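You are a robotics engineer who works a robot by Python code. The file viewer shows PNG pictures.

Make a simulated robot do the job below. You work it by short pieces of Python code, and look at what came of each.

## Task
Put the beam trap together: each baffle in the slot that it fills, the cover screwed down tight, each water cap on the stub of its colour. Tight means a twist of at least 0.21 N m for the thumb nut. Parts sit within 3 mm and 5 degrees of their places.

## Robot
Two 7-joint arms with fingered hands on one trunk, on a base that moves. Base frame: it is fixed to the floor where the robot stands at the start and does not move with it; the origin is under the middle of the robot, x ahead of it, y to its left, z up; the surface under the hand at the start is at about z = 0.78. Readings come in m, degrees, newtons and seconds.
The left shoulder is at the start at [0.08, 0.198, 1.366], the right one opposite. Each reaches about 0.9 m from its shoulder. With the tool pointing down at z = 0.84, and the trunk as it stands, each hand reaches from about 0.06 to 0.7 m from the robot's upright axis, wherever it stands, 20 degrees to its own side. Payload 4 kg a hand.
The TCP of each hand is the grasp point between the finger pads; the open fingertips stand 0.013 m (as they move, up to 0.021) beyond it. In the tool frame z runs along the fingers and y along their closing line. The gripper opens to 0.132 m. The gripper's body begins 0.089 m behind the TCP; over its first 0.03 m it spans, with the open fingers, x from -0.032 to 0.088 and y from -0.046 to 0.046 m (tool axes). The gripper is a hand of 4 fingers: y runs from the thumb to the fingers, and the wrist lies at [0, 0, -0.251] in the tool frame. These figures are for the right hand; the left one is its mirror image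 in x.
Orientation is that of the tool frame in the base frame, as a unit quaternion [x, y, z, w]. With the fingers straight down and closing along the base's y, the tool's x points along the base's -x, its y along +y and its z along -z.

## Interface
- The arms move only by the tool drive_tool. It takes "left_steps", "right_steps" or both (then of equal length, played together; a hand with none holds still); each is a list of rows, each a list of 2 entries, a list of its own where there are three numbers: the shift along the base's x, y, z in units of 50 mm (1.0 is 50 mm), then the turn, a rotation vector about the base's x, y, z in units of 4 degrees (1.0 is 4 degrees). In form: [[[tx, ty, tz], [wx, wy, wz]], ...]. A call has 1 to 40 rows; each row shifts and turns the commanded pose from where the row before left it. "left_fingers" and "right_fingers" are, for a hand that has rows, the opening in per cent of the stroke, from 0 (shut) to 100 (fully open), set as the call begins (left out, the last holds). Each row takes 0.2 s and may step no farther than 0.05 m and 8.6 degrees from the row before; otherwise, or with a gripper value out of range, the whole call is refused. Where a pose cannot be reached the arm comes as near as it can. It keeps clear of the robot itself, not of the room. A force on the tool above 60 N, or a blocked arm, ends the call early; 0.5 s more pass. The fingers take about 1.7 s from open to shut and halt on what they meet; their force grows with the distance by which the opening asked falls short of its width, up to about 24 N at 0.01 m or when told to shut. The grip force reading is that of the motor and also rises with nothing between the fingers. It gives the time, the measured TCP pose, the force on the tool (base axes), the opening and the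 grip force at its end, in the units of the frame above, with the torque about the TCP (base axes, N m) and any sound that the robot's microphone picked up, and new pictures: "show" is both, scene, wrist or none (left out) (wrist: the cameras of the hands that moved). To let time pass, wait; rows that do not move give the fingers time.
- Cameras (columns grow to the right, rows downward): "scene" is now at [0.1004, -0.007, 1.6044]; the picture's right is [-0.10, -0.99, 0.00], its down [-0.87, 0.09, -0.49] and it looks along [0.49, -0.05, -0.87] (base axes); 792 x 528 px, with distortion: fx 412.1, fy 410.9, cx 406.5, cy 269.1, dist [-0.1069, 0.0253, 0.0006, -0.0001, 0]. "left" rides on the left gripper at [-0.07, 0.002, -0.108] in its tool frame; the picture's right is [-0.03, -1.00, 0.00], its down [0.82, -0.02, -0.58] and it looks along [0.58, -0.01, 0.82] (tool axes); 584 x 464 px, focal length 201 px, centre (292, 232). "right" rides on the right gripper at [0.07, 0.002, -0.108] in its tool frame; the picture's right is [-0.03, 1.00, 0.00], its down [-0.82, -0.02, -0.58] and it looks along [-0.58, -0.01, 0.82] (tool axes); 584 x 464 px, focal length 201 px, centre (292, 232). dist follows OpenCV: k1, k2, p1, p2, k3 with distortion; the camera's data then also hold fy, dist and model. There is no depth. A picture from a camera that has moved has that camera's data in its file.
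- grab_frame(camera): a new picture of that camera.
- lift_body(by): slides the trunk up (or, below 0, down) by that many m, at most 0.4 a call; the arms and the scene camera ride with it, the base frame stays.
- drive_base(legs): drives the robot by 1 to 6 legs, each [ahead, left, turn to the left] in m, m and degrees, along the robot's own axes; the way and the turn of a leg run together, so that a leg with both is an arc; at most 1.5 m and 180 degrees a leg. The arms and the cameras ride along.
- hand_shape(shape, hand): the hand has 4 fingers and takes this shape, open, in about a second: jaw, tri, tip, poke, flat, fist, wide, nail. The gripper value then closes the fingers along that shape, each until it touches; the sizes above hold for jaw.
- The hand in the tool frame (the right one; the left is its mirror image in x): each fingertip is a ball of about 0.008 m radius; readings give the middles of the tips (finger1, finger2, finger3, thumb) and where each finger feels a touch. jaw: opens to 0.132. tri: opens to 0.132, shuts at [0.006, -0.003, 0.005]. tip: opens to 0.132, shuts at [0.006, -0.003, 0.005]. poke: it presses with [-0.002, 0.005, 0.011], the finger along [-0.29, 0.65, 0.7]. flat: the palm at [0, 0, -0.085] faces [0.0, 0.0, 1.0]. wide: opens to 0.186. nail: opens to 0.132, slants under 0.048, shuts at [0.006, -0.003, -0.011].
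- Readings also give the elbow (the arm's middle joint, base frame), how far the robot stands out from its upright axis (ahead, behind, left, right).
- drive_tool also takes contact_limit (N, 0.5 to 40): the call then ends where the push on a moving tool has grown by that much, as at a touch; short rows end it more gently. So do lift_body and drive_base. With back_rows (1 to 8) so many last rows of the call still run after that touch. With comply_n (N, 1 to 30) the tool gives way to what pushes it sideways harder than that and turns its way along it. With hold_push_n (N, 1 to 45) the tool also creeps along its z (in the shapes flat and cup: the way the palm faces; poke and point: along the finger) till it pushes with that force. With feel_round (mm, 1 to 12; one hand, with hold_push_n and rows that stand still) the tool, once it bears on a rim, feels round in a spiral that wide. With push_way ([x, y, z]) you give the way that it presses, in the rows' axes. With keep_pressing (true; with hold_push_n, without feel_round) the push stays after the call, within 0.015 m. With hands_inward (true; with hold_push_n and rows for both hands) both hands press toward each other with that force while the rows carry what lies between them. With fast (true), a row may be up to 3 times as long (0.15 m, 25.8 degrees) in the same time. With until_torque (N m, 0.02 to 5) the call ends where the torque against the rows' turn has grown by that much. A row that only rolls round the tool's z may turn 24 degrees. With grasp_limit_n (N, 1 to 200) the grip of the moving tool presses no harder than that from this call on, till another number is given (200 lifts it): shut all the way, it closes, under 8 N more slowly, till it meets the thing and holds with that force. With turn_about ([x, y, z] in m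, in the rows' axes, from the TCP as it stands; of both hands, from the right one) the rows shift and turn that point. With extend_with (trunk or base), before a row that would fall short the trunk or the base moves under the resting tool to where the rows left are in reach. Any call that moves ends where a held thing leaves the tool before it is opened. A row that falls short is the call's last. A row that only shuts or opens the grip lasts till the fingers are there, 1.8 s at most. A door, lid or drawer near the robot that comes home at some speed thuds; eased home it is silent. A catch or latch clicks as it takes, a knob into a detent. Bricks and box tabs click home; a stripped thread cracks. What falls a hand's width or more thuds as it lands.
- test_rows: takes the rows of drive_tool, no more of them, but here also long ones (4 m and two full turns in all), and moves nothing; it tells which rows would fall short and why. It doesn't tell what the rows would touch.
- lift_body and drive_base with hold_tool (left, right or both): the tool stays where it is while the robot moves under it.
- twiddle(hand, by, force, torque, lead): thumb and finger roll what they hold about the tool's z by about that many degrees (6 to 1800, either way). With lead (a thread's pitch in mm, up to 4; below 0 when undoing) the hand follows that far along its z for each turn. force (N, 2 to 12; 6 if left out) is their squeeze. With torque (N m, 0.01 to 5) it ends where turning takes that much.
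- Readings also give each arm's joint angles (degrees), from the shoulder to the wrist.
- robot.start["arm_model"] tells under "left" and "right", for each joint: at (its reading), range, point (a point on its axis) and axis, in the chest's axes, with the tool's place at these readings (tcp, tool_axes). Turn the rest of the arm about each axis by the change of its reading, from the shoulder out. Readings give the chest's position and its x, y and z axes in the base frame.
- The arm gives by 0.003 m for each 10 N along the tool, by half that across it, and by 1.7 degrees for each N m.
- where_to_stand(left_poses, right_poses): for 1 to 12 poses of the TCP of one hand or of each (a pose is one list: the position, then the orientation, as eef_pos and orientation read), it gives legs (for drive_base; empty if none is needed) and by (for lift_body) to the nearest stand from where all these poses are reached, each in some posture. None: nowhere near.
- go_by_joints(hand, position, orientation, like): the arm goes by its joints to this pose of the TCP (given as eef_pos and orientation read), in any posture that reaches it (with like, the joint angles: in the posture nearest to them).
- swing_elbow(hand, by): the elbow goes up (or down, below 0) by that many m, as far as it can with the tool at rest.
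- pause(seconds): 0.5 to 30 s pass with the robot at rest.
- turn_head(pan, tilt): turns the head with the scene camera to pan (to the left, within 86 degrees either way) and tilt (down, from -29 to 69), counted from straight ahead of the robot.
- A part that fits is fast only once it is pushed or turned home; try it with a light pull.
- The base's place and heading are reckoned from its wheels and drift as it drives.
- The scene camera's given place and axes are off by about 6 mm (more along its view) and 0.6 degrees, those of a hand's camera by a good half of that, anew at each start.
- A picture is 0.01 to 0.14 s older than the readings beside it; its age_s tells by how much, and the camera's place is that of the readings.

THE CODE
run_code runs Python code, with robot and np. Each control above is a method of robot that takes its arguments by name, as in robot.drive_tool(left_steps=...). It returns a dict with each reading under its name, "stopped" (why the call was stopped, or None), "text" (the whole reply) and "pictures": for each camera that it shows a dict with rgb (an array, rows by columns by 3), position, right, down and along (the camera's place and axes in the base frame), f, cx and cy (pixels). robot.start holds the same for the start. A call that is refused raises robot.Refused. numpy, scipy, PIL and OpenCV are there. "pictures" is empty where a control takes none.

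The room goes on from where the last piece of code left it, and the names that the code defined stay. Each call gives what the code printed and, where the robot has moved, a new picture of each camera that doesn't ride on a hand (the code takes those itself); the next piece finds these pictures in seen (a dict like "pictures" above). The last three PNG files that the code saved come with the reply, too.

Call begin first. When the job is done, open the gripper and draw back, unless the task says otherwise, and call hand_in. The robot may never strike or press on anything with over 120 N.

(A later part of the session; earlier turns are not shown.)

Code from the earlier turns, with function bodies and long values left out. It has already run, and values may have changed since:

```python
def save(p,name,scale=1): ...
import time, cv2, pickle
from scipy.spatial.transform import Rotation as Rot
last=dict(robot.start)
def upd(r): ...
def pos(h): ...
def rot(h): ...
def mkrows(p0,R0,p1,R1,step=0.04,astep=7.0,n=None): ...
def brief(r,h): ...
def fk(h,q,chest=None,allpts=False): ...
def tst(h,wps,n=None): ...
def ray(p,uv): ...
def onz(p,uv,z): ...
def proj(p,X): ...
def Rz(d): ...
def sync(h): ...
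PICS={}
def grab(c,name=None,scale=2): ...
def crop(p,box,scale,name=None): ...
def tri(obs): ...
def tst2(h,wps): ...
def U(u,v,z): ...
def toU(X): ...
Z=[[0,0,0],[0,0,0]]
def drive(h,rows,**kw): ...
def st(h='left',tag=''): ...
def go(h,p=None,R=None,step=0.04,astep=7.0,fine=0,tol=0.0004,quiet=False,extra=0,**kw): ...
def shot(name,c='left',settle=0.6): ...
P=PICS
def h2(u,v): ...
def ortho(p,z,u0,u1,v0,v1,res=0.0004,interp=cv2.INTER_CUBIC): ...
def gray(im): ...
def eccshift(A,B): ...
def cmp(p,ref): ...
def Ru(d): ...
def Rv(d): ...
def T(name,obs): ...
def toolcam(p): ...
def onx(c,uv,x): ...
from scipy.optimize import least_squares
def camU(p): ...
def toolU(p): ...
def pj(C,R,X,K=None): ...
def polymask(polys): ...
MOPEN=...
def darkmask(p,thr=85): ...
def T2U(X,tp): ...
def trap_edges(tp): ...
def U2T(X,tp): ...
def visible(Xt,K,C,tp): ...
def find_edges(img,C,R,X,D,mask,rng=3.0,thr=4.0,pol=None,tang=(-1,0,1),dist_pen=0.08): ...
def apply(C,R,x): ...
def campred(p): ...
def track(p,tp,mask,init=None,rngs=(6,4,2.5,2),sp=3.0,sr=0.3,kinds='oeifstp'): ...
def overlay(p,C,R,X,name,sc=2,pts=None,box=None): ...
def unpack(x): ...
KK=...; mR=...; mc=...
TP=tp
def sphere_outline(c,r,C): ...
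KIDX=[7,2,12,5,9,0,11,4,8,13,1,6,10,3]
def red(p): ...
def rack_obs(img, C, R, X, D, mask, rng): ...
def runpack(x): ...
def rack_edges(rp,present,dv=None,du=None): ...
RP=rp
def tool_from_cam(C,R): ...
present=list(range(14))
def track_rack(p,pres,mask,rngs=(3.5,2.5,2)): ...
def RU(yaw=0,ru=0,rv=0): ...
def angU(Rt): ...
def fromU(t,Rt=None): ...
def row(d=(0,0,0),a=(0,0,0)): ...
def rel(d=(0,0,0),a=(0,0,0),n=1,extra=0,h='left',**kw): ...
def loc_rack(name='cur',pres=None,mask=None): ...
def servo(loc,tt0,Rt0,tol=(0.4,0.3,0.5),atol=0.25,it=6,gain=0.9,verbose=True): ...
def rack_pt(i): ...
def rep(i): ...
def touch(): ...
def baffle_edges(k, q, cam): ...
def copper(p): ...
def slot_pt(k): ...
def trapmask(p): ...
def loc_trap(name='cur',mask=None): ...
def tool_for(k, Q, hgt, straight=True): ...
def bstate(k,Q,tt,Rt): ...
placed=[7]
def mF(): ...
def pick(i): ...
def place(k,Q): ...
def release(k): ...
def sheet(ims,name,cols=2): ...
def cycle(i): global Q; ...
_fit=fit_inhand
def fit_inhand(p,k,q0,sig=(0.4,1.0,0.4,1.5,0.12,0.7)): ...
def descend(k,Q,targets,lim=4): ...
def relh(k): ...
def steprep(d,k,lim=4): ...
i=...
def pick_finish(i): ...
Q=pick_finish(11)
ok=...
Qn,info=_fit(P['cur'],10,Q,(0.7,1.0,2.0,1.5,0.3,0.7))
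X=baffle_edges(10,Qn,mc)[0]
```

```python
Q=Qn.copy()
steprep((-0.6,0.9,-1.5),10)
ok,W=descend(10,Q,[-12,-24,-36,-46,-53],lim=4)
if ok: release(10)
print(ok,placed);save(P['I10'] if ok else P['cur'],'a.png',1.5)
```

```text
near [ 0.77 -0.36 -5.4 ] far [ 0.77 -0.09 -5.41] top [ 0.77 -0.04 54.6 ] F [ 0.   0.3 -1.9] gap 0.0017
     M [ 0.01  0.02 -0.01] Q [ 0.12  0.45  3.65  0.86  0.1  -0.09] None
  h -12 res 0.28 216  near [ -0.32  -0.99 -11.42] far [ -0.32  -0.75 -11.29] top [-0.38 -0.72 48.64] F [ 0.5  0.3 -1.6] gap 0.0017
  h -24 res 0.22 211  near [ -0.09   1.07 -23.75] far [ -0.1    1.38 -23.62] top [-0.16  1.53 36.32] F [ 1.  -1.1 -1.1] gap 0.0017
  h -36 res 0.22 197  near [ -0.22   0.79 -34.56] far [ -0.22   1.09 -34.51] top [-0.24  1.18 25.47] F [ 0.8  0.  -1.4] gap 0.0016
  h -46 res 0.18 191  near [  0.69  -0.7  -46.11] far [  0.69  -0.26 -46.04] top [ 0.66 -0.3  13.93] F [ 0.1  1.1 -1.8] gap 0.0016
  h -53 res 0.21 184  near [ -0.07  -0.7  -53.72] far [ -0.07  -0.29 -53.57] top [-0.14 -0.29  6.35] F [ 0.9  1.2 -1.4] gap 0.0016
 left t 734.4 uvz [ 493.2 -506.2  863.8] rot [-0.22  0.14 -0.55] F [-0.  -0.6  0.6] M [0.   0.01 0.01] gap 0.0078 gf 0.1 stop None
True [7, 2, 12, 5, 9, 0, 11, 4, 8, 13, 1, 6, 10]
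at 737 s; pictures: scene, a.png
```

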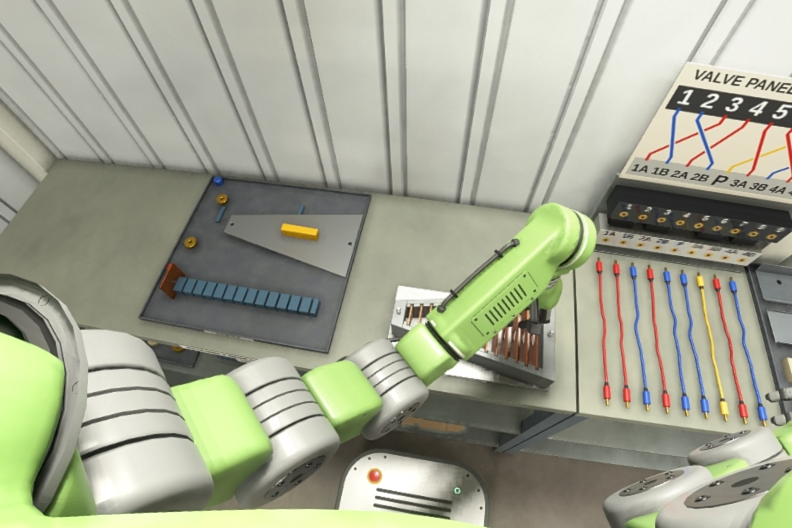

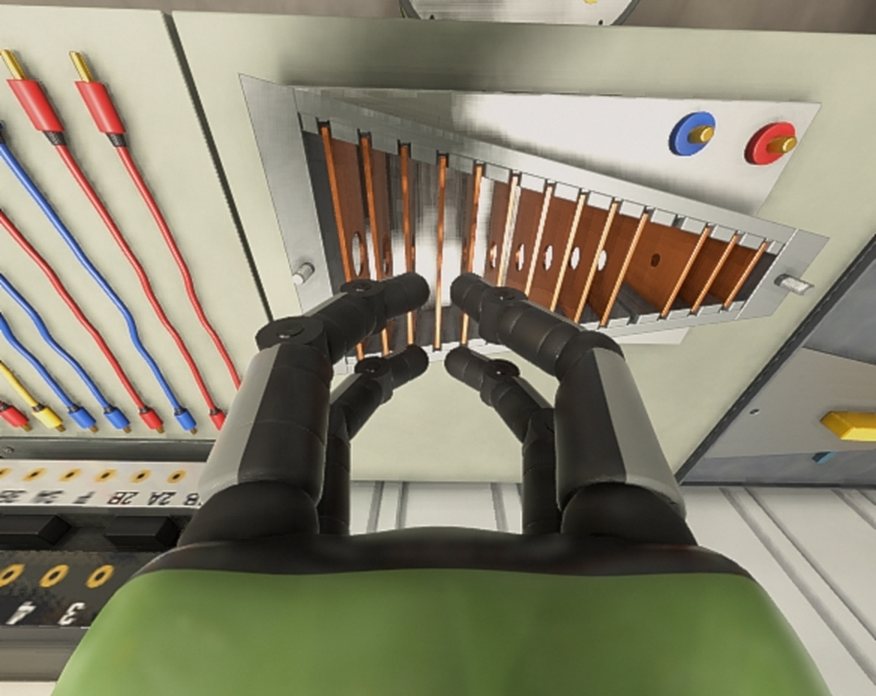

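```python
i=13;k=3;R0=RU(RP['yaw']);c=rack_pt(i)
go('left',*fromU(c+[0,0,75],R0));go('left',*fromU(c+[0,0,24],R0),step=0.015)
tt,Rt=servo(loc_rack,c+[0,0,18],R0,tol=(0.8,0.6,1.5),atol=0.2,verbose=False)
for hz in(10,3,-4):
    e=c+[0,0,hz]-tt;e[:2]*=0.7
    r=rel(e,n=max(1,int(abs(e[2])/2.5)),contact_limit=3)
    tt,Rt,t=loc_rack();print('  down',np.round(tt-c,2),'F',np.round(mF(),1),'res',round(t['res'],2),r['stopped'])
    if r['stopped']: break
if not r['stopped']:
    rel(extra=2,fingers=0)
    tt,Rt,t=loc_rack();q0=np.r_[Rt.T@(c-tt),Rot.from_matrix(Rt.T@R0).as_rotvec(degrees=True)]
    rel((0,0,10),n=4,contact_limit=8);rel((0,0,25),n=5);rel((0,0,70),n=6);present.remove(13)
    go('left',*fromU([497,-200,948],RU(-0.5)),step=0.015)
    p=shot('H13');Q,info=_fit(p,k,q0,(0.5,1,1,1.5,0.15,0.7));print(mF(),q0,Q,info)
    overlay(p,mc,mR,baffle_edges(k,Q,mc)[0],'a.png',6,box=(260,120,330,290))
```

```text
left t 742.1 uvz [506.3 254.7 920.9] rot [ 0.08 -0.35 -0.55] F [0.4 0.5 0.5] M [ 0.01 -0.04  0.01] gap 0.0077 gf 0.0 stop None
 left t 743.5 uvz [502.9 256.6 869.3] rot [-0.31  0.38 -0.55] F [-0.5 -0.5 -0.1] M [0.   0.   0.01] gap 0.0077 gf 0.1 stop None
  down [-0.16  0.1   9.53] F [-0.1 -0.1  0.1] res 1.31 None
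  down [0.56 0.23 2.94] F [0.2 0.1 0.2] res 0.2 None
  down [ 0.29  1.29 -4.52] F [-0.3 -0.5 -0.1] res 0.1 None
 left t 766.5 uvz [ 496.  -200.6  947.5] rot [ 0.13  0.1  -0.44] F [ 0.5  0.6 -0.9] M [-0.01  0.02  0.02] gap 0.0 gf 23.7 stop None
[ 0.2399  0.0725 -1.16  ] [ 0.0161  0.9428 -5.0072  0.1471  0.0393 -0.122 ] [ 0.7553  1.0212 -4.8921  1.5101  0.0868 -0.0388] {'l': (16, -0.46), 'f': (3, 0.02), 'n': (0, None), 'v': (16, -0.35), 'b': (1, -0.14)}
at 767 s; pictures: scene, a.png
```

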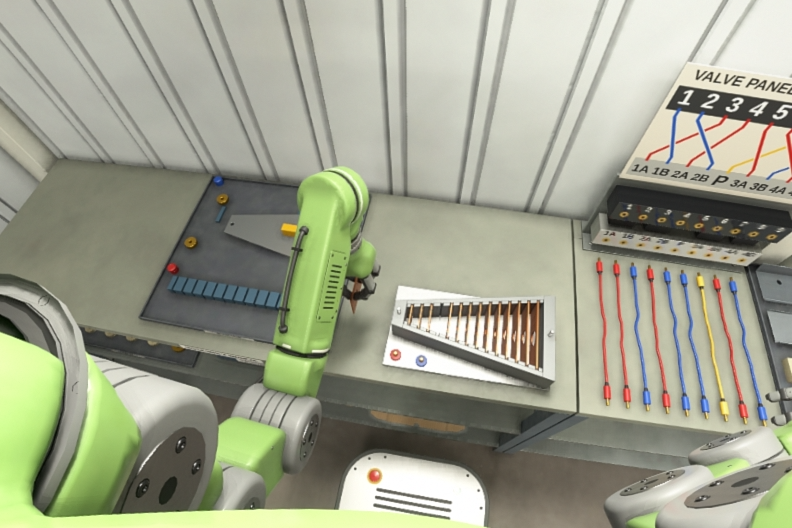

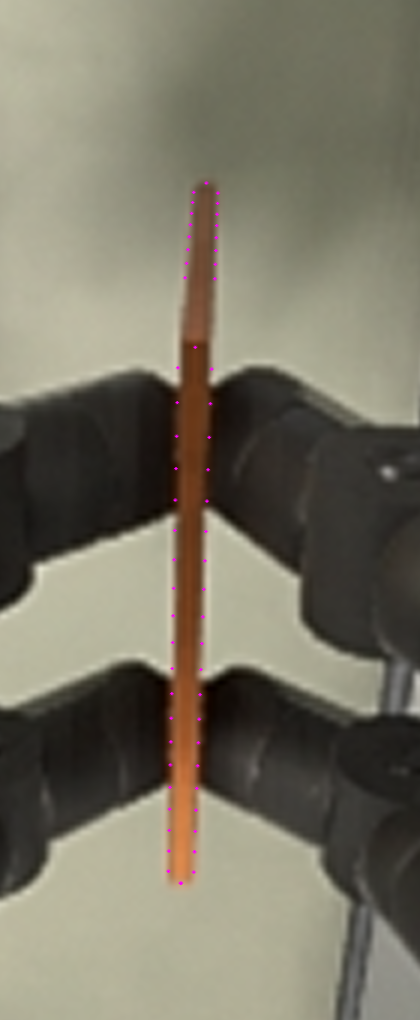

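```python
def relh(k): return -44.5
ok=place(3,Q);print(ok,sorted(placed))
if ok:
    drive('left',[Z],fingers=100)
    for j,(u,v) in enumerate([(520,-330),(520,-440),(520,-540),(470,-440)]):
        go('left',*fromU([u,v,915],RU(0)));shot('V%d'%j)
    save(P['V1'],'a.png',2)
```

```text
Q2 [ 0.89  1.   -4.8   1.45  0.15  0.18]
  near [0.17 0.04 3.21] far [0.17 0.15 3.3 ] top [ 0.1   0.05 63.26] F [-0.   0.2 -0.9] gap 0.0
  h -3 res 0.16 209  near [-0.15 -0.2  -3.02] far [-0.15 -0.1  -2.94] top [-0.22 -0.16 57.02] F [-0.   0.2 -1.1] gap 0.0
  h -12 res 0.16 202  near [  0.88  -1.12 -11.51] far [  0.88  -0.99 -11.54] top [ 0.9  -1.1  48.47] F [-0.6  0.3 -1.1] gap 0.0
  h -24 res 0.16 172  near [  0.33  -1.03 -24.12] far [  0.33  -0.94 -24.02] top [ 0.24 -1.   35.93] F [-0.1  0.  -0.6] gap 0.0
  h -36 res 0.14 154  near [  0.17   0.27 -35.06] far [  0.17   0.37 -34.95] top [ 0.08  0.4  24.99] F [ 1.5 -1.1 -0.6] gap 0.0
  h -44.5 res 0.17 163  near [  0.63   0.07 -45.06] far [  0.63   0.15 -45.02] top [ 0.59  0.16 14.96] F [ 0.3 -0.1 -1. ] gap 0.0
 left t 785.2 uvz [ 496.1 -364.7  863. ] rot [-1.49  0.04 -0.55] F [ 0.4 -0.3 -0.2] M [-0.01 -0.06 -0.02] gap 0.0078 gf 0.1 stop None
True [0, 1, 2, 3, 4, 5, 6, 7, 8, 9, 10, 11, 12, 13]
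 left t 790.8 uvz [ 519.5 -330.8  916.5] rot [-0.55  0.29 -0.55] F [0.3 0.4 0.2] M [-0.01  0.   -0.02] gap 0.132 gf 0.1 stop None
 left t 792.5 uvz [ 520.3 -437.1  913.7] rot [ 0.22 -0.14  0.49] F [-0.4  0.9  0. ] M [-0.03  0.02  0.05] gap 0.132 gf 0.0 stop None
 left t 794.3 uvz [ 518.  -541.4  917. ] rot [ 0.23 -0.02  0.02] F [-0.7  0.   0.1] M [ 0.    0.02 -0.01] gap 0.132 gf 0.0 stop None
 left t 795.9 uvz [ 471.5 -440.9  916. ] rot [-0.24 -0.09  0.02] F [-0.1  0.   0.6] M [0.   0.02 0.  ] gap 0.132 gf 0.1 stop None
at 796 s; pictures: scene, a.png
```

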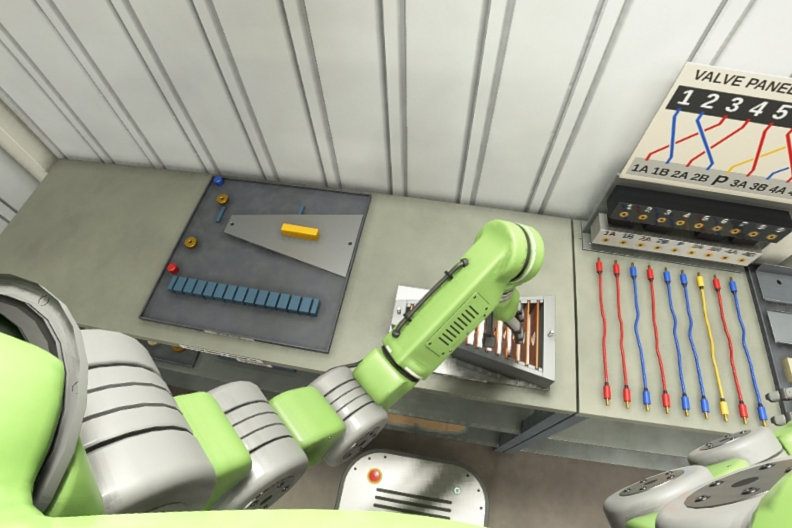

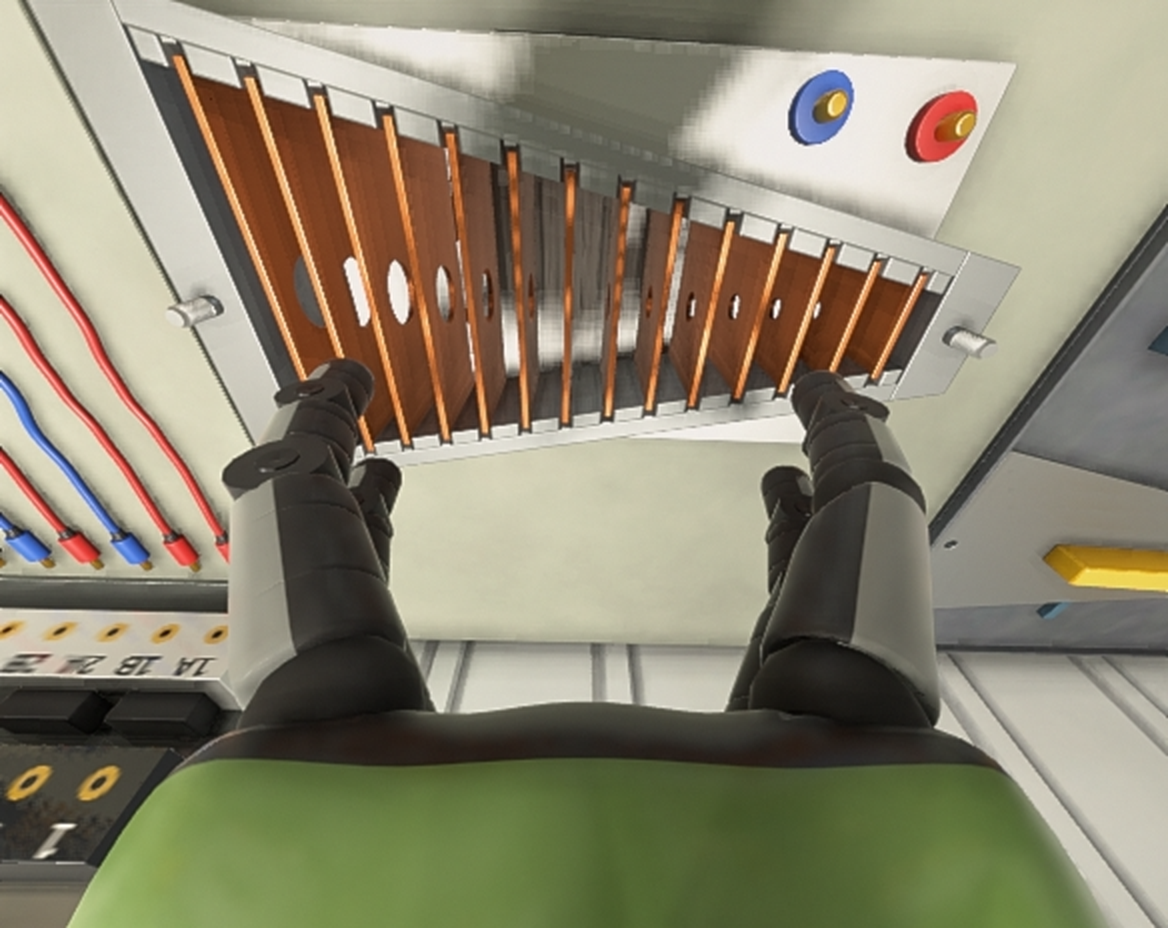

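```python
vn=['V0','V1','V2','V3'];vc={}
for n in vn:
    p=P[n];m=cv2.dilate(((copper(p)>32)&(np.asarray(p['rgb'])[...,0]>1.25*np.asarray(p['rgb'])[...,1].astype(float))).astype(np.uint8),np.ones((5,5),np.uint8))
    t=track(p,TP,MOPEN|m,rngs=(4,2.5,2),sp=0.55,sr=0.06);vc[n]=(t['C'],t['R']);print(n,np.round(t['x'],2),round(t['res'],2))
def bedges(k,y):
    hw=22+4*k;b=(6.5-k)*20+y[0];X=[];D=[]
    for a in np.linspace(-hw+6,hw-6,11+2*k):
        for s in(1,-1): X.append((a,b+s*1.55+a*y[3]/100,y[1]+a*y[2]/100));D.append((s,0,0))
    X=np.array(X);D=np.array(D,float);return T2U(X,TP),T2U(X+D,TP)-T2U(X,TP)
for k in range(14):
    y=np.array([0,-1.5,0,0])
    for rng in(3,2):
        X,D=bedges(k,y);obs={n:rack_obs(red(P[n]),*vc[n],X,D,MOPEN,rng) for n in vn}
        def f(y):
            X=bedges(k,y)[0];r=np.concatenate([((pj(*vc[n],X[obs[n][2]])[0]-obs[n][0][obs[n][2]])*obs[n][1][obs[n][2]]).sum(1) for n in vn]);return np.sign(r)*0.4*np.sqrt(np.log1p((r/0.4)**2))
        y=least_squares(f,y).x
    print(k,np.round(y,2),sum(obs[n][2].sum() for n in vn),np.round(np.median(abs(f(y))),2))
pickle.dump(PICS,open('pics.pkl','wb'))
```

```text
V0 [-0.06  0.39  0.29  0.03 -0.02  0.01] 0.22
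V1 [-0.58 -0.18 -0.11 -0.05 -0.01 -0.07] 0.24
V2 [-0.05  0.73  0.42  0.02  0.   -0.02] 0.15
V3 [-0.79  0.65  0.04  0.   -0.04  0.01] 0.2
0 [ 0.2  -1.04 -0.41  0.43] 65 0.1
1 [-0.38 -0.84  0.33 -0.4 ] 75 0.15
2 [ 0.13 -0.82  0.16  0.4 ] 115 0.17
3 [ 0.23 -0.69 -0.53  0.65] 134 0.18
4 [-0.35 -0.78  0.38 -0.09] 152 0.17
5 [-0.24 -0.67  0.43  0.06] 150 0.17
6 [ 0.3  -0.75  0.24  0.42] 150 0.14
7 [ 0.2  -0.8  -0.03 -0.48] 153 0.1
8 [ 0.53 -0.73  0.2   0.28] 186 0.11
9 [ 0.27 -0.74  0.21  0.17] 223 0.15
10 [ 0.6  -0.68  0.05 -0.16] 248 0.14
11 [ 0.1  -0.57 -0.08 -0.13] 245 0.11
12 [ 0.44 -0.66  0.05  0.63] 173 0.17
13 [ 0.3  -0.88  0.25  0.41] 184 0.13
at 796 s; pictures: none, as the robot has not moved
```

```python
go('left',*fromU([560,-150,950],RU(0)))
r=upd(robot.lift_body(by=-0.07,hold_tool='both'));st();st('right');print(last['chest position'],last['left_joint angles'])
print(tst2('left',[fromU([690,-5,920],RU(0)),fromU([690,-5,920],RU(-90)),fromU([690,-5,805],RU(-90)),fromU([690,-5,920],RU(-90)),fromU([495,-466,920],RU(-90)),fromU([495,-466,865],RU(-90))]))
```

```text
left t 798.9 uvz [ 556.4 -151.6  950.6] rot [-0.1   0.13 -0.09] F [ 0.3  0.1 -0.2] M [0.03 0.04 0.01] gap 0.132 gf 0.0 stop None
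 left t 800.7 uvz [ 556.9 -151.6  952.1] rot [-0.11  0.01 -0.09] F [ 0.5 -0.3 -0.9] M [-0.   -0.01 -0.01] gap 0.132 gf 0.1 stop None
 right t 800.7 uvz [ 357.7 -988.  1003.7] rot [  0.16  -0.2  179.79] F [ 0.4  1.6 -1.7] M [0.01 0.02 0.03] gap 0.1321 gf 0.0 stop None
[0.1375, -0.3489, 1.3836] [3.1, 3.1, 28.7, 86.3, 105.9, 163.9, 13.0]
13 left hand would fall short: row 6 (row 6: the arm is stretched; short by 0.022 m and 0.0 degrees; another posture of the arm reaches the last pose; with extend_with the robot looks for a place from which the rows are in reach)
at 801 s; pictures: scene
```

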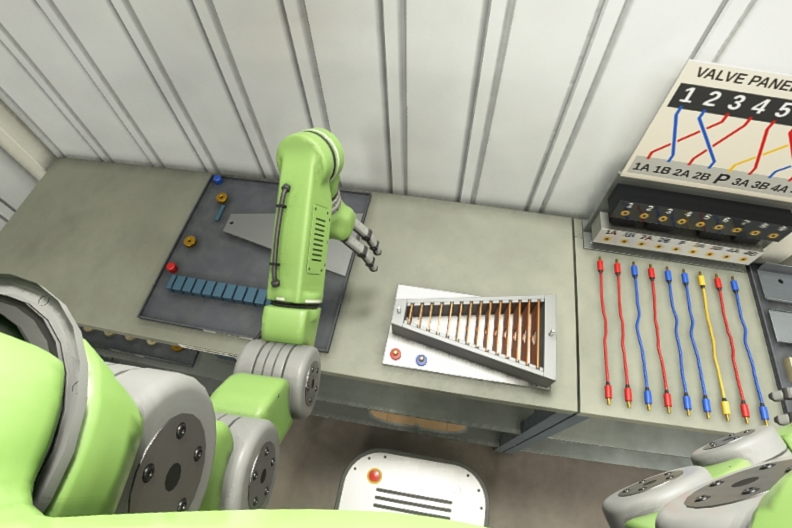

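```python
print(r['text'])
```

```text
t: 800.7
left_eef_pos: [0.5761, -0.0345, 0.9521]
left_orientation: [0.995, 0.102, 0.0, 0.001]
left_wrist_force: [0.6, -0.2, -0.9]
left_moment: [0.0, -0.01, -0.01]
left_finger_gap: 0.132
left_gripper_force: 0.1
left_shape: jaw
left_fingertips: [[-0.0188, 0.0747, 0.0058], [0.0185, 0.0735, 0.0044], [0.0174, -0.0738, 0.0061], [-0.0177, -0.0743, 0.0061]]
left_joint angles: [3.1, 3.1, 28.7, 86.3, 105.9, 163.9, 13.0]
left_elbow: [0.2963, -0.105, 1.0933]
right_eef_pos: [0.5522, -0.894, 1.0037]
right_orientation: [-0.101, 0.995, 0.001, -0.001]
right_wrist_force: [0.1, 1.7, -1.7]
right_moment: [0.01, 0.02, 0.03]
right_finger_gap: 0.1321
right_gripper_force: 0.0
right_shape: jaw
right_fingertips: [[0.0181, 0.0737, 0.005], [-0.0183, 0.0733, 0.0052], [-0.0179, -0.0743, 0.0054], [0.0175, -0.074, 0.0042]]
right_joint angles: [62.6, 11.6, 40.2, 66.5, 105.0, 164.8, -47.6]
right_elbow: [0.3693, -0.6698, 1.1441]
right hand out of reach, approached as far as the arm can: row 1
trunk travel left (down, up): [-0.793, 0.047]
robot x, y, heading: [0.1334, -0.3494, 11.6]
stands out: [0.55, 0.275, 0.301, 0.702]
chest position: [0.1375, -0.3489, 1.3836]
chest axes: [[0.9798, 0.1998, -0.0018], [-0.1998, 0.9798, 0.0011], [0.002, -0.0008, 1.0]]
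head pan, tilt: [10.0, 59.9]
at 801 s; pictures: none, as the robot has not moved
```

```python
Rr=Rz(-20)*rot('right')
print(tst2('right',[(U(0.24,-1.03,0.98),Rr)]))
go('right',U(0.24,-1.03,0.98),Rr)
r=upd(robot.lift_body(by=-0.08,hold_tool='left'));st();st('right');print(last['chest position'],last['left_joint angles'],last['right_joint angles'])
print(tst2('left',[fromU([690,-5,920],RU(0)),fromU([690,-5,920],RU(-90)),fromU([690,-5,805],RU(-90)),fromU([690,-5,920],RU(-90)),fromU([495,-466,920],RU(-90)),fromU([495,-466,865],RU(-90))]))
```

```text
2 every row is in reach
 right t 802.5 uvz [  241.9 -1028.1   982. ] rot [ -0.02  -0.16 159.82] F [0.6 0.2 0.3] M [-0.04 -0.   -0.02] gap 0.1321 gf 0.1 stop None
 left t 804.7 uvz [ 556.2 -153.4  952.7] rot [-0.11  0.01 -0.09] F [-0.1  0.5  0.3] M [-0.03  0.01  0.01] gap 0.132 gf 0.0 stop None
 right t 804.7 uvz [  242.9 -1026.3   955. ] rot [ -0.02  -0.16 159.82] F [-0.2 -0.2  0.5] M [-0.03  0.03 -0.04] gap 0.1321 gf 0.0 stop None
[0.136, -0.3491, 1.3821] [3.1, 2.4, 30.4, 85.4, 104.9, 165.1, 11.9] [77.3, 12.3, 31.2, 69.8, 118.9, 149.4, -28.5]
13 left hand would fall short: row 6 (row 6: the arm is stretched; short by 0.022 m and 0.0 degrees; another posture of the arm reaches the last pose; with extend_with the robot looks for a place from which the rows are in reach)
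at 805 s; pictures: scene
```

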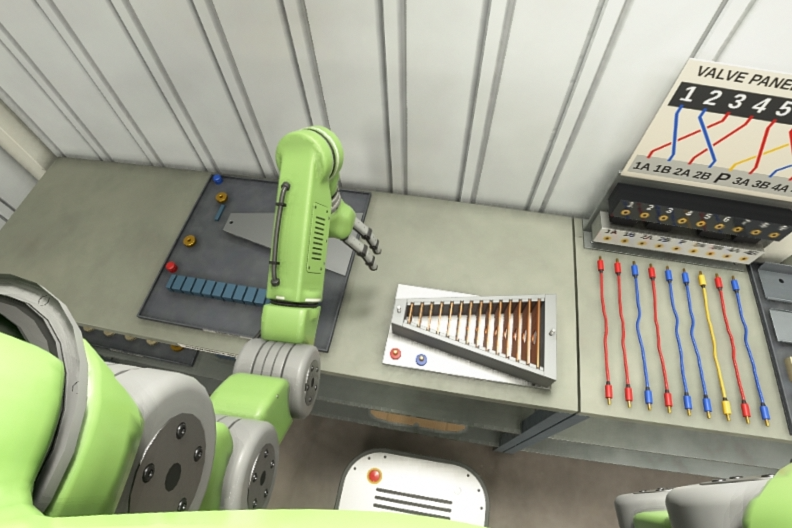

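```python
go('left',*fromU([680,-60,925],RU(0)));print(last['chest position'],last['left_joint angles']);shot('D0')
r=upd(robot.lift_body(by=-0.05,hold_tool='left'));st();st('right');print(last['chest position'],last['left_joint angles'],last['trunk travel left (down, up)'])
print(tst2('left',[fromU([690,-5,920],RU(0)),fromU([690,-5,920],RU(-90)),fromU([690,-5,805],RU(-90)),fromU([690,-5,920],RU(-90)),fromU([495,-466,920],RU(-90)),fromU([495,-466,865],RU(-90))]))
save(P['D0'],'a.png',2)
```

```text
left t 806.1 uvz [676.9 -58.4 925.6] rot [-0.2   0.25 -0.09] F [0.7 0.3 0.4] M [-0.03  0.02  0.  ] gap 0.132 gf 0.0 stop None
[0.1365, -0.3477, 1.3847] [12.3, 36.8, 5.7, 59.3, 134.7, 127.7, 32.5]
 left t 808.2 uvz [676.8 -58.  926.4] rot [-0.11  0.01 -0.09] F [ 0.6  0.3 -0.1] M [-0.03  0.02 -0.03] gap 0.132 gf 0.1 stop None
 right t 808.2 uvz [  242.9 -1026.5   907.5] rot [ -0.19  -0.31 159.82] F [ 0.3 -0.2  0.1] M [ 0.01 -0.    0.01] gap 0.1321 gf 0.1 stop None
[0.1367, -0.3472, 1.3359] [12.3, 36.4, 10.2, 62.8, 125.4, 141.1, 23.2] [-0.741, 0.099]
12 every row is in reach
at 808 s; pictures: scene, a.png
```

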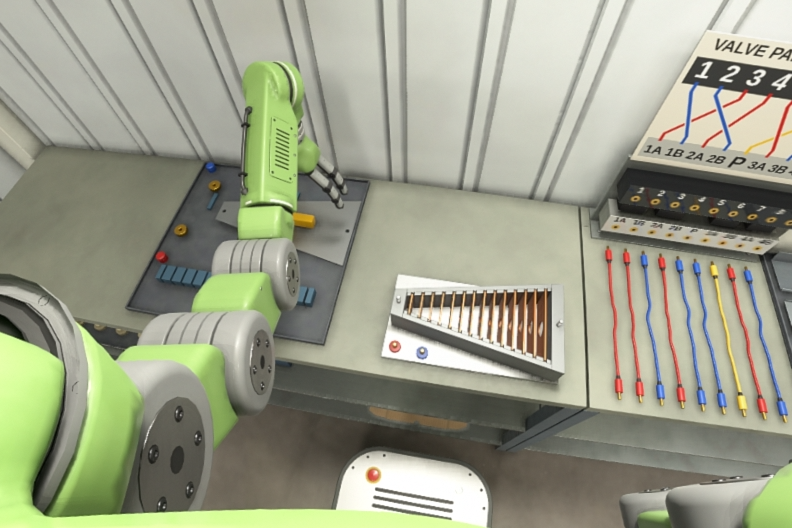

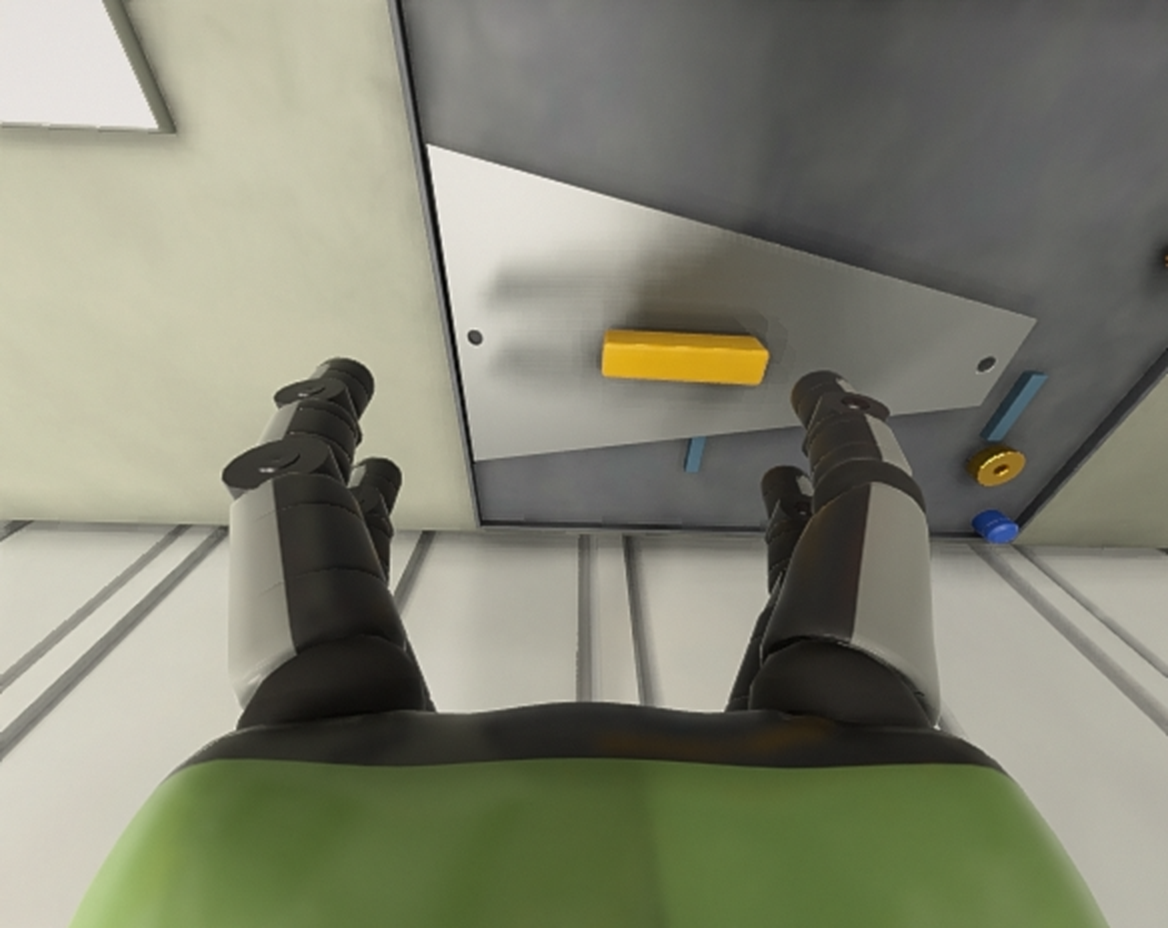

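```python
vs=[([690,-70,880],RU(0)),([660,100,880],RU(0)),([600,230,880],RU(0)),([670,60,880],RU(60)),([688,-5,880],RU(-45)),([688,-5,870],RU(-90))]
print(tst2('left',[fromU(*v) for v in vs]))
for j,v in enumerate(vs):
    go('left',*fromU(*v));shot('D%d'%(j+1))
save(P['D3'],'a.png',2);save(P['D4'],'b.png',2);save(P['D6'],'c.png',2)
```

```text
14 every row is in reach
 left t 809.1 uvz [690.1 -71.1 876.6] rot [ 0.02  0.23 -0.09] F [ 0.8 -1.   0.4] M [ 0.03 -0.01  0.02] gap 0.132 gf 0.0 stop None
 left t 811.7 uvz [658.1 100.8 881.7] rot [ 0.01  0.11 -0.09] F [-0.7 -0.4  0.6] M [ 0.    0.   -0.01] gap 0.132 gf 0.1 stop None
 left t 813.8 uvz [599.5 230.5 880.2] rot [-0.01 -0.11  0.37] F [ 0.3 -0.2  0.5] M [0.01 0.02 0.02] gap 0.132 gf 0.2 stop None
 left t 816.8 uvz [674.3  57.2 881.5] rot [-0.02 -0.24 59.97] F [-0.9 -0.5  0.2] M [-0.05  0.01  0.01] gap 0.132 gf 0.2 stop None
 left t 820.8 uvz [685.2  -5.8 879.3] rot [  0.12  -0.01 -45.04] F [ 0.7  0.4 -0.3] M [ 0.02 -0.    0.01] gap 0.132 gf 0.1 stop None
 left t 823.2 uvz [690.2  -2.  870.5] rot [ -0.13   0.01 -90.19] F [ 1.3  0.7 -0.5] M [ 0.02 -0.01  0.  ] gap 0.132 gf 0.1 stop None
at 824 s; pictures: scene, a.png, b.png, c.png
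```

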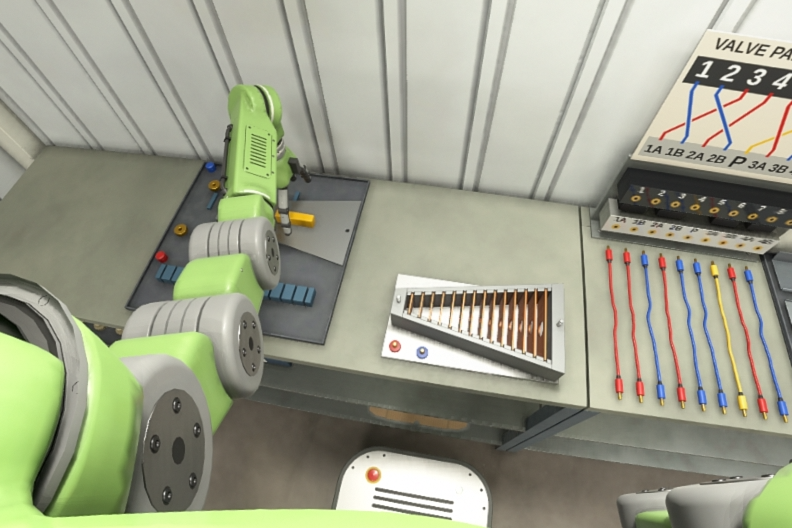

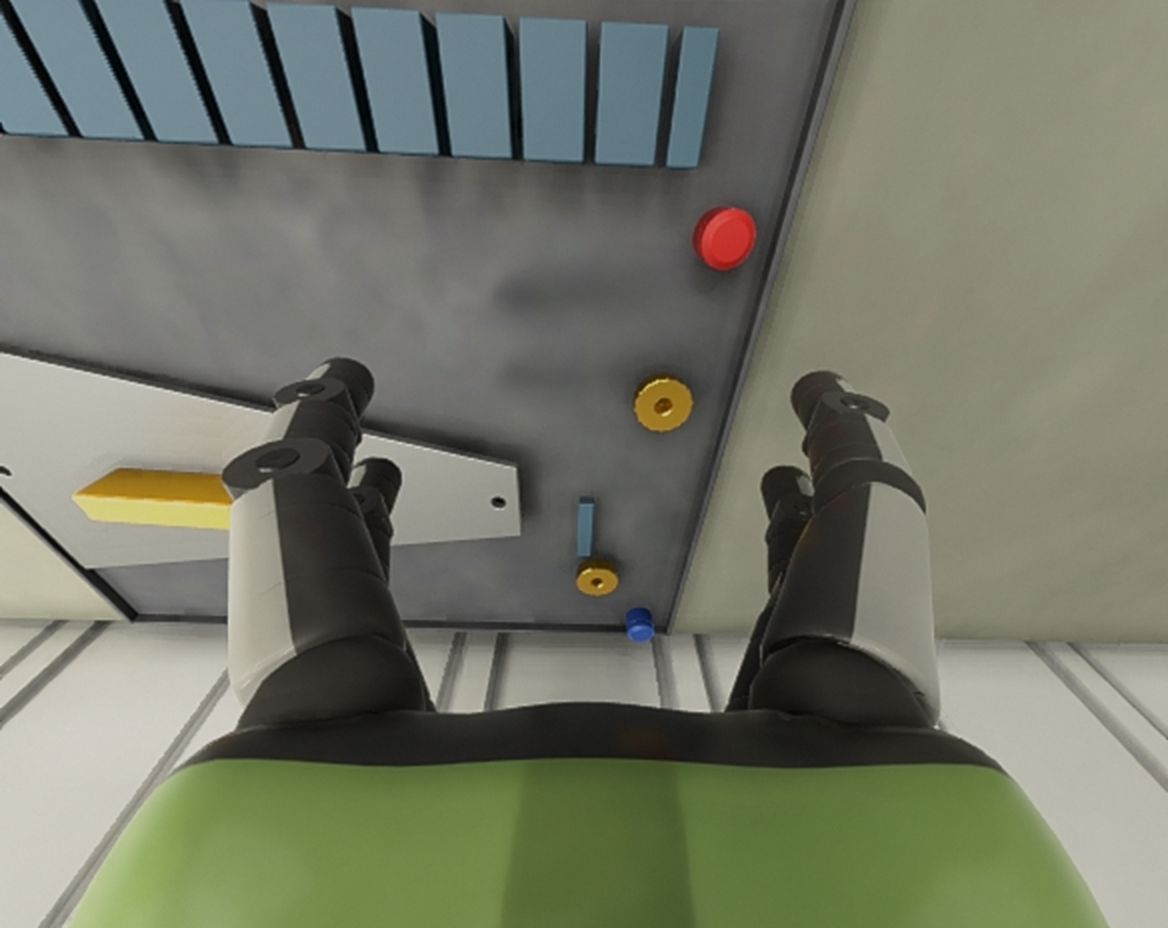

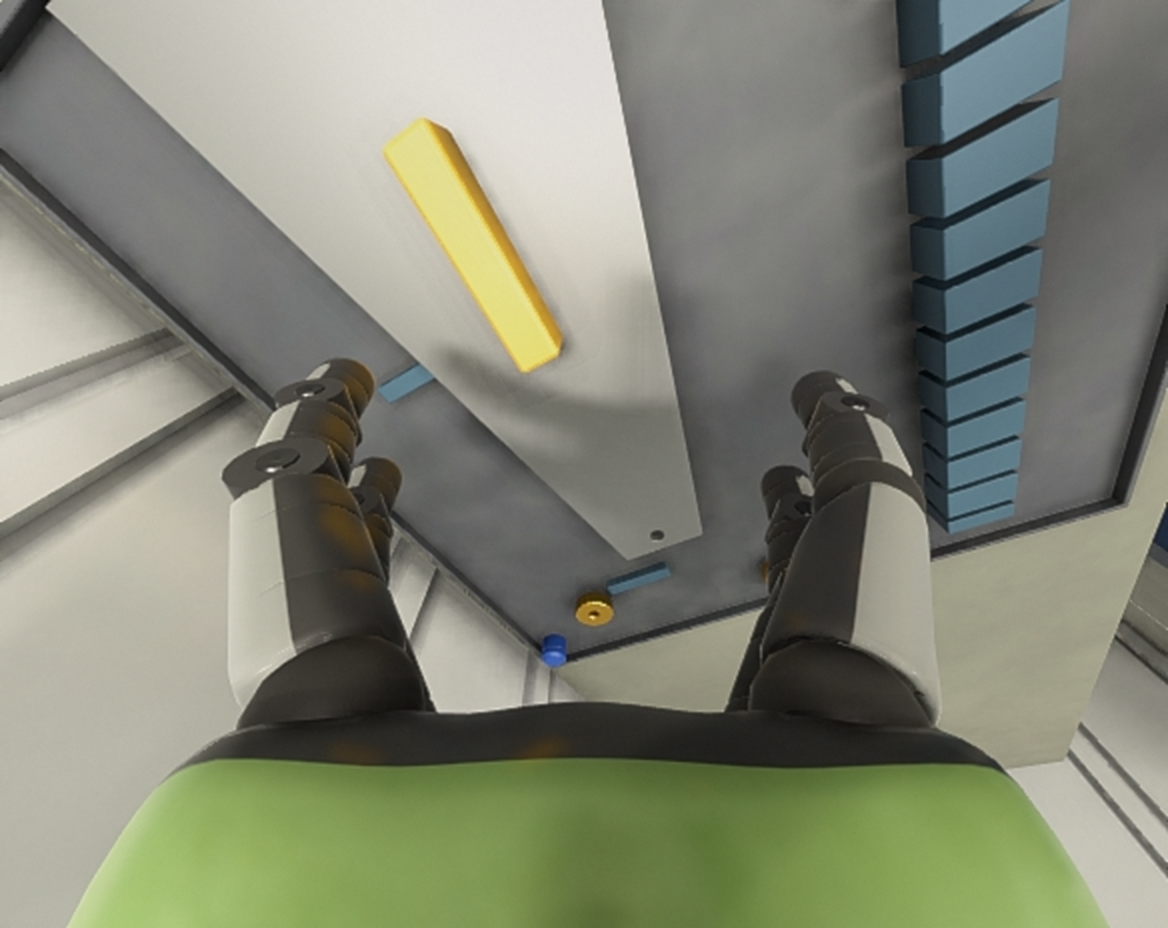

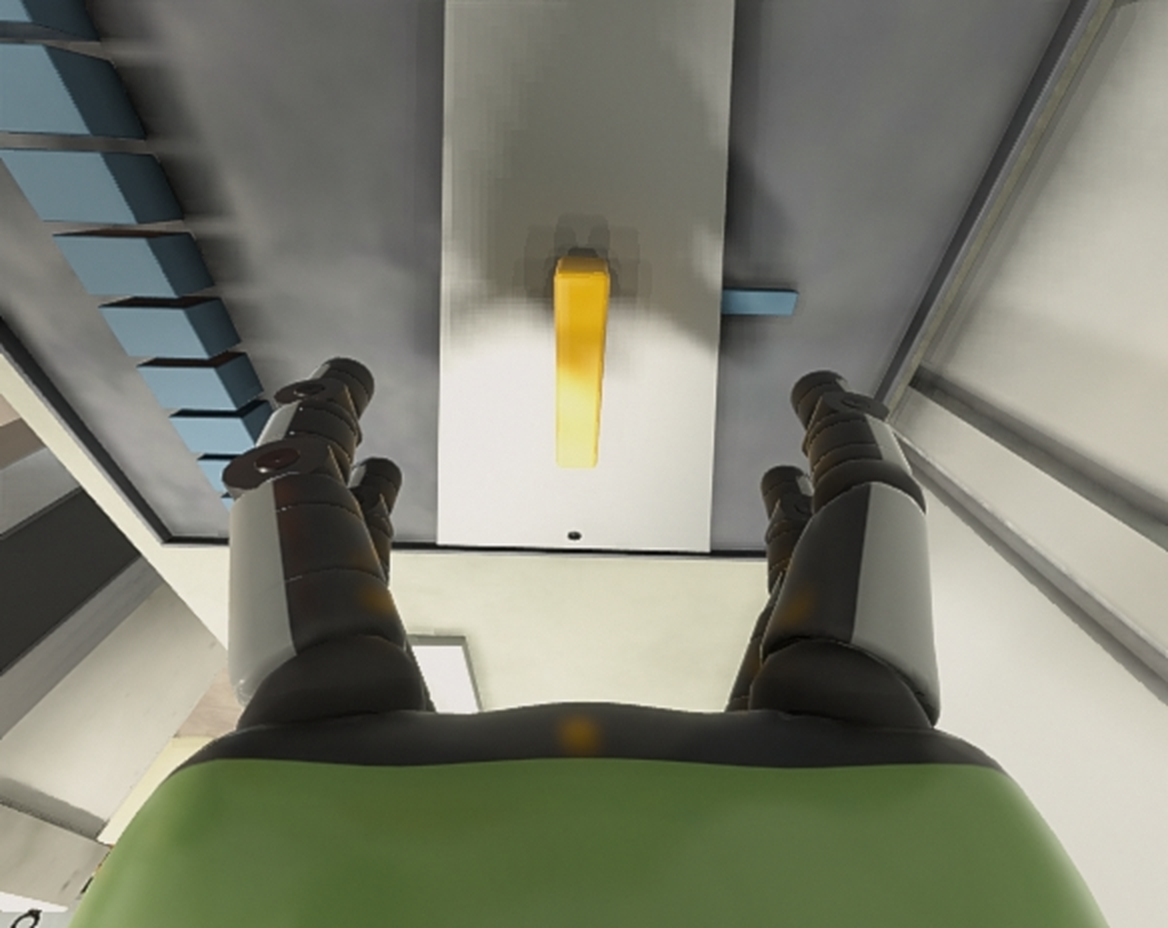

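```python
def triU(obs,sc=2,cams=None):
    A=np.zeros((3,3));b=np.zeros(3);cs={}
    for n,uv in obs.items():
        C,R=campred(P[n]) if cams is None or n not in cams else cams[n];cs[n]=(C,R)
        uv=(np.array(uv)+.5)/sc-.5;v=R@np.array([(uv[0]-KK[1])/KK[0],(uv[1]-KK[2])/KK[0],1]);v/=np.linalg.norm(v);M=np.eye(3)-np.outer(v,v);A+=M;b+=M@C
    X=np.linalg.solve(A,b)
    return np.round(X,1),[np.round(pj(*cs[n],X[None])[0][0]-((np.array(uv)+.5)/sc-.5),1).tolist() for n,uv in obs.items()]
print('wide near',triU(dict(D0=(428,144),D6=(438,545))))
print('wide far',triU(dict(D0=(476,461),D6=(709,551),D4=(48,8),D3=(89,568))))
print('narrow near',triU(dict(D0=(1036,319),D4=(702,533),D3=(517,466))))
print('narrow far',triU(dict(D0=(981,406),D4=(628,560),D3=(520,535))))
print('hole wide',triU(dict(D0=(475,337.5),D6=(574,536))))
print('hole narrow',triU(dict(D0=(986,365),D4=(657,535),D3=(498,502))))
print('handle wide far',triU(dict(D0=(601,377),D4=(383,152),D6=(596,467))))
print('handle narrow far',triU(dict(D0=(763,386),D4=(526,374),D6=(610,275))))
print('handle narrow near',triU(dict(D0=(769,351),D4=(559,355),D6=(555,273))))
print('nut1',triU(dict(D3=(663.5,405.5),K4=(597,473),K3=(733,483))))
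print('nut2',triU(dict(D3=(597.5,582),D0=(999,467.5),D4=(594,614))))
print('red',triU(dict(D3=(726,238),K4=(629,367),K3=(795,377))))
print('blue',triU(dict(D3=(640,631),D0=(1002,533),D4=(555,658))))
print('rail1 far end',triU(dict(D0=(691,472),D4=(385,397),D6=(796,303))))
print('rail2 near end',triU(dict(D0=(1039,375),D4=(669,572),D3=(587,503))))
print('tray corner far left',triU(dict(D3=(668,633),D0=(1018,540),D4=(565,663))))
sheet([crop(P['D3'],(300,85,400,235),6),crop(P['D0'],(450,160,550,310),6)],'a.png');save(P['D2'],'b.png',2)
```

```text
wide near (array([ 593.9, -136.1,  791.5]), [[-0.2, 0.6], [-0.4, -0.2]])
wide far (array([ 779.3, -137.7,  789.9]), [[-0.1, -0.4], [-0.1, -0.6], [-1.4, 0.5], [-0.6, 0.1]])
narrow near (array([663. , 194.6, 805.3]), [[1.0, -0.5], [-0.5, -0.4], [0.0, 0.2]])
narrow far (array([715.9, 193.3, 807.5]), [[0.8, -0.5], [-0.6, -0.1], [-0.0, 0.0]])
hole wide (array([ 686.3, -125.8,  791. ]), [[-0.0, 0.0], [-0.0, -0.0]])
hole narrow (array([689.5, 181.5, 806.4]), [[0.9, -0.7], [-0.7, -0.2], [0.0, 0.2]])
handle wide far (array([697.1, -47.8, 819. ]), [[0.9, -0.8], [-2.5, -1.4], [0.1, -0.4]])
handle narrow far (array([696.9,  41.8, 827.2]), [[0.1, -0.7], [-2.0, 0.7], [-1.4, -0.8]])
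handle narrow near (array([678.5,  41.3, 825. ]), [[0.7, 0.0], [-0.6, -1.0], [0.0, -0.3]])
nut1 (array([624. , 273.7, 800.9]), [[0.3, -0.0], [-0.1, -0.3], [-0.2, 0.3]])
nut2 (array([769.6, 245.9, 800.1]), [[-0.2, -0.6], [1.4, 0.5], [-0.5, -0.5]])
red (array([545.3, 287.6, 805. ]), [[1.5, -0.7], [-0.1, -0.5], [-1.1, 0.8]])
blue (array([830.1, 284.3, 802.4]), [[0.0, 0.2], [1.2, -0.6], [-0.9, -0.2]])
rail1 far end (array([784.5,  25.6, 790.9]), [[0.6, -0.4], [-1.5, -0.4], [-0.2, -0.6]])
rail2 near end (array([700.8, 235.9, 792.1]), [[1.9, -0.4], [-0.9, -0.5], [-0.1, -0.1]])
tray corner far left (array([838.5, 309.1, 796.9]), [[-0.3, -0.7], [1.9, -2.6], [-2.7, 1.7]])
at 824 s; pictures: a.png, b.png
```

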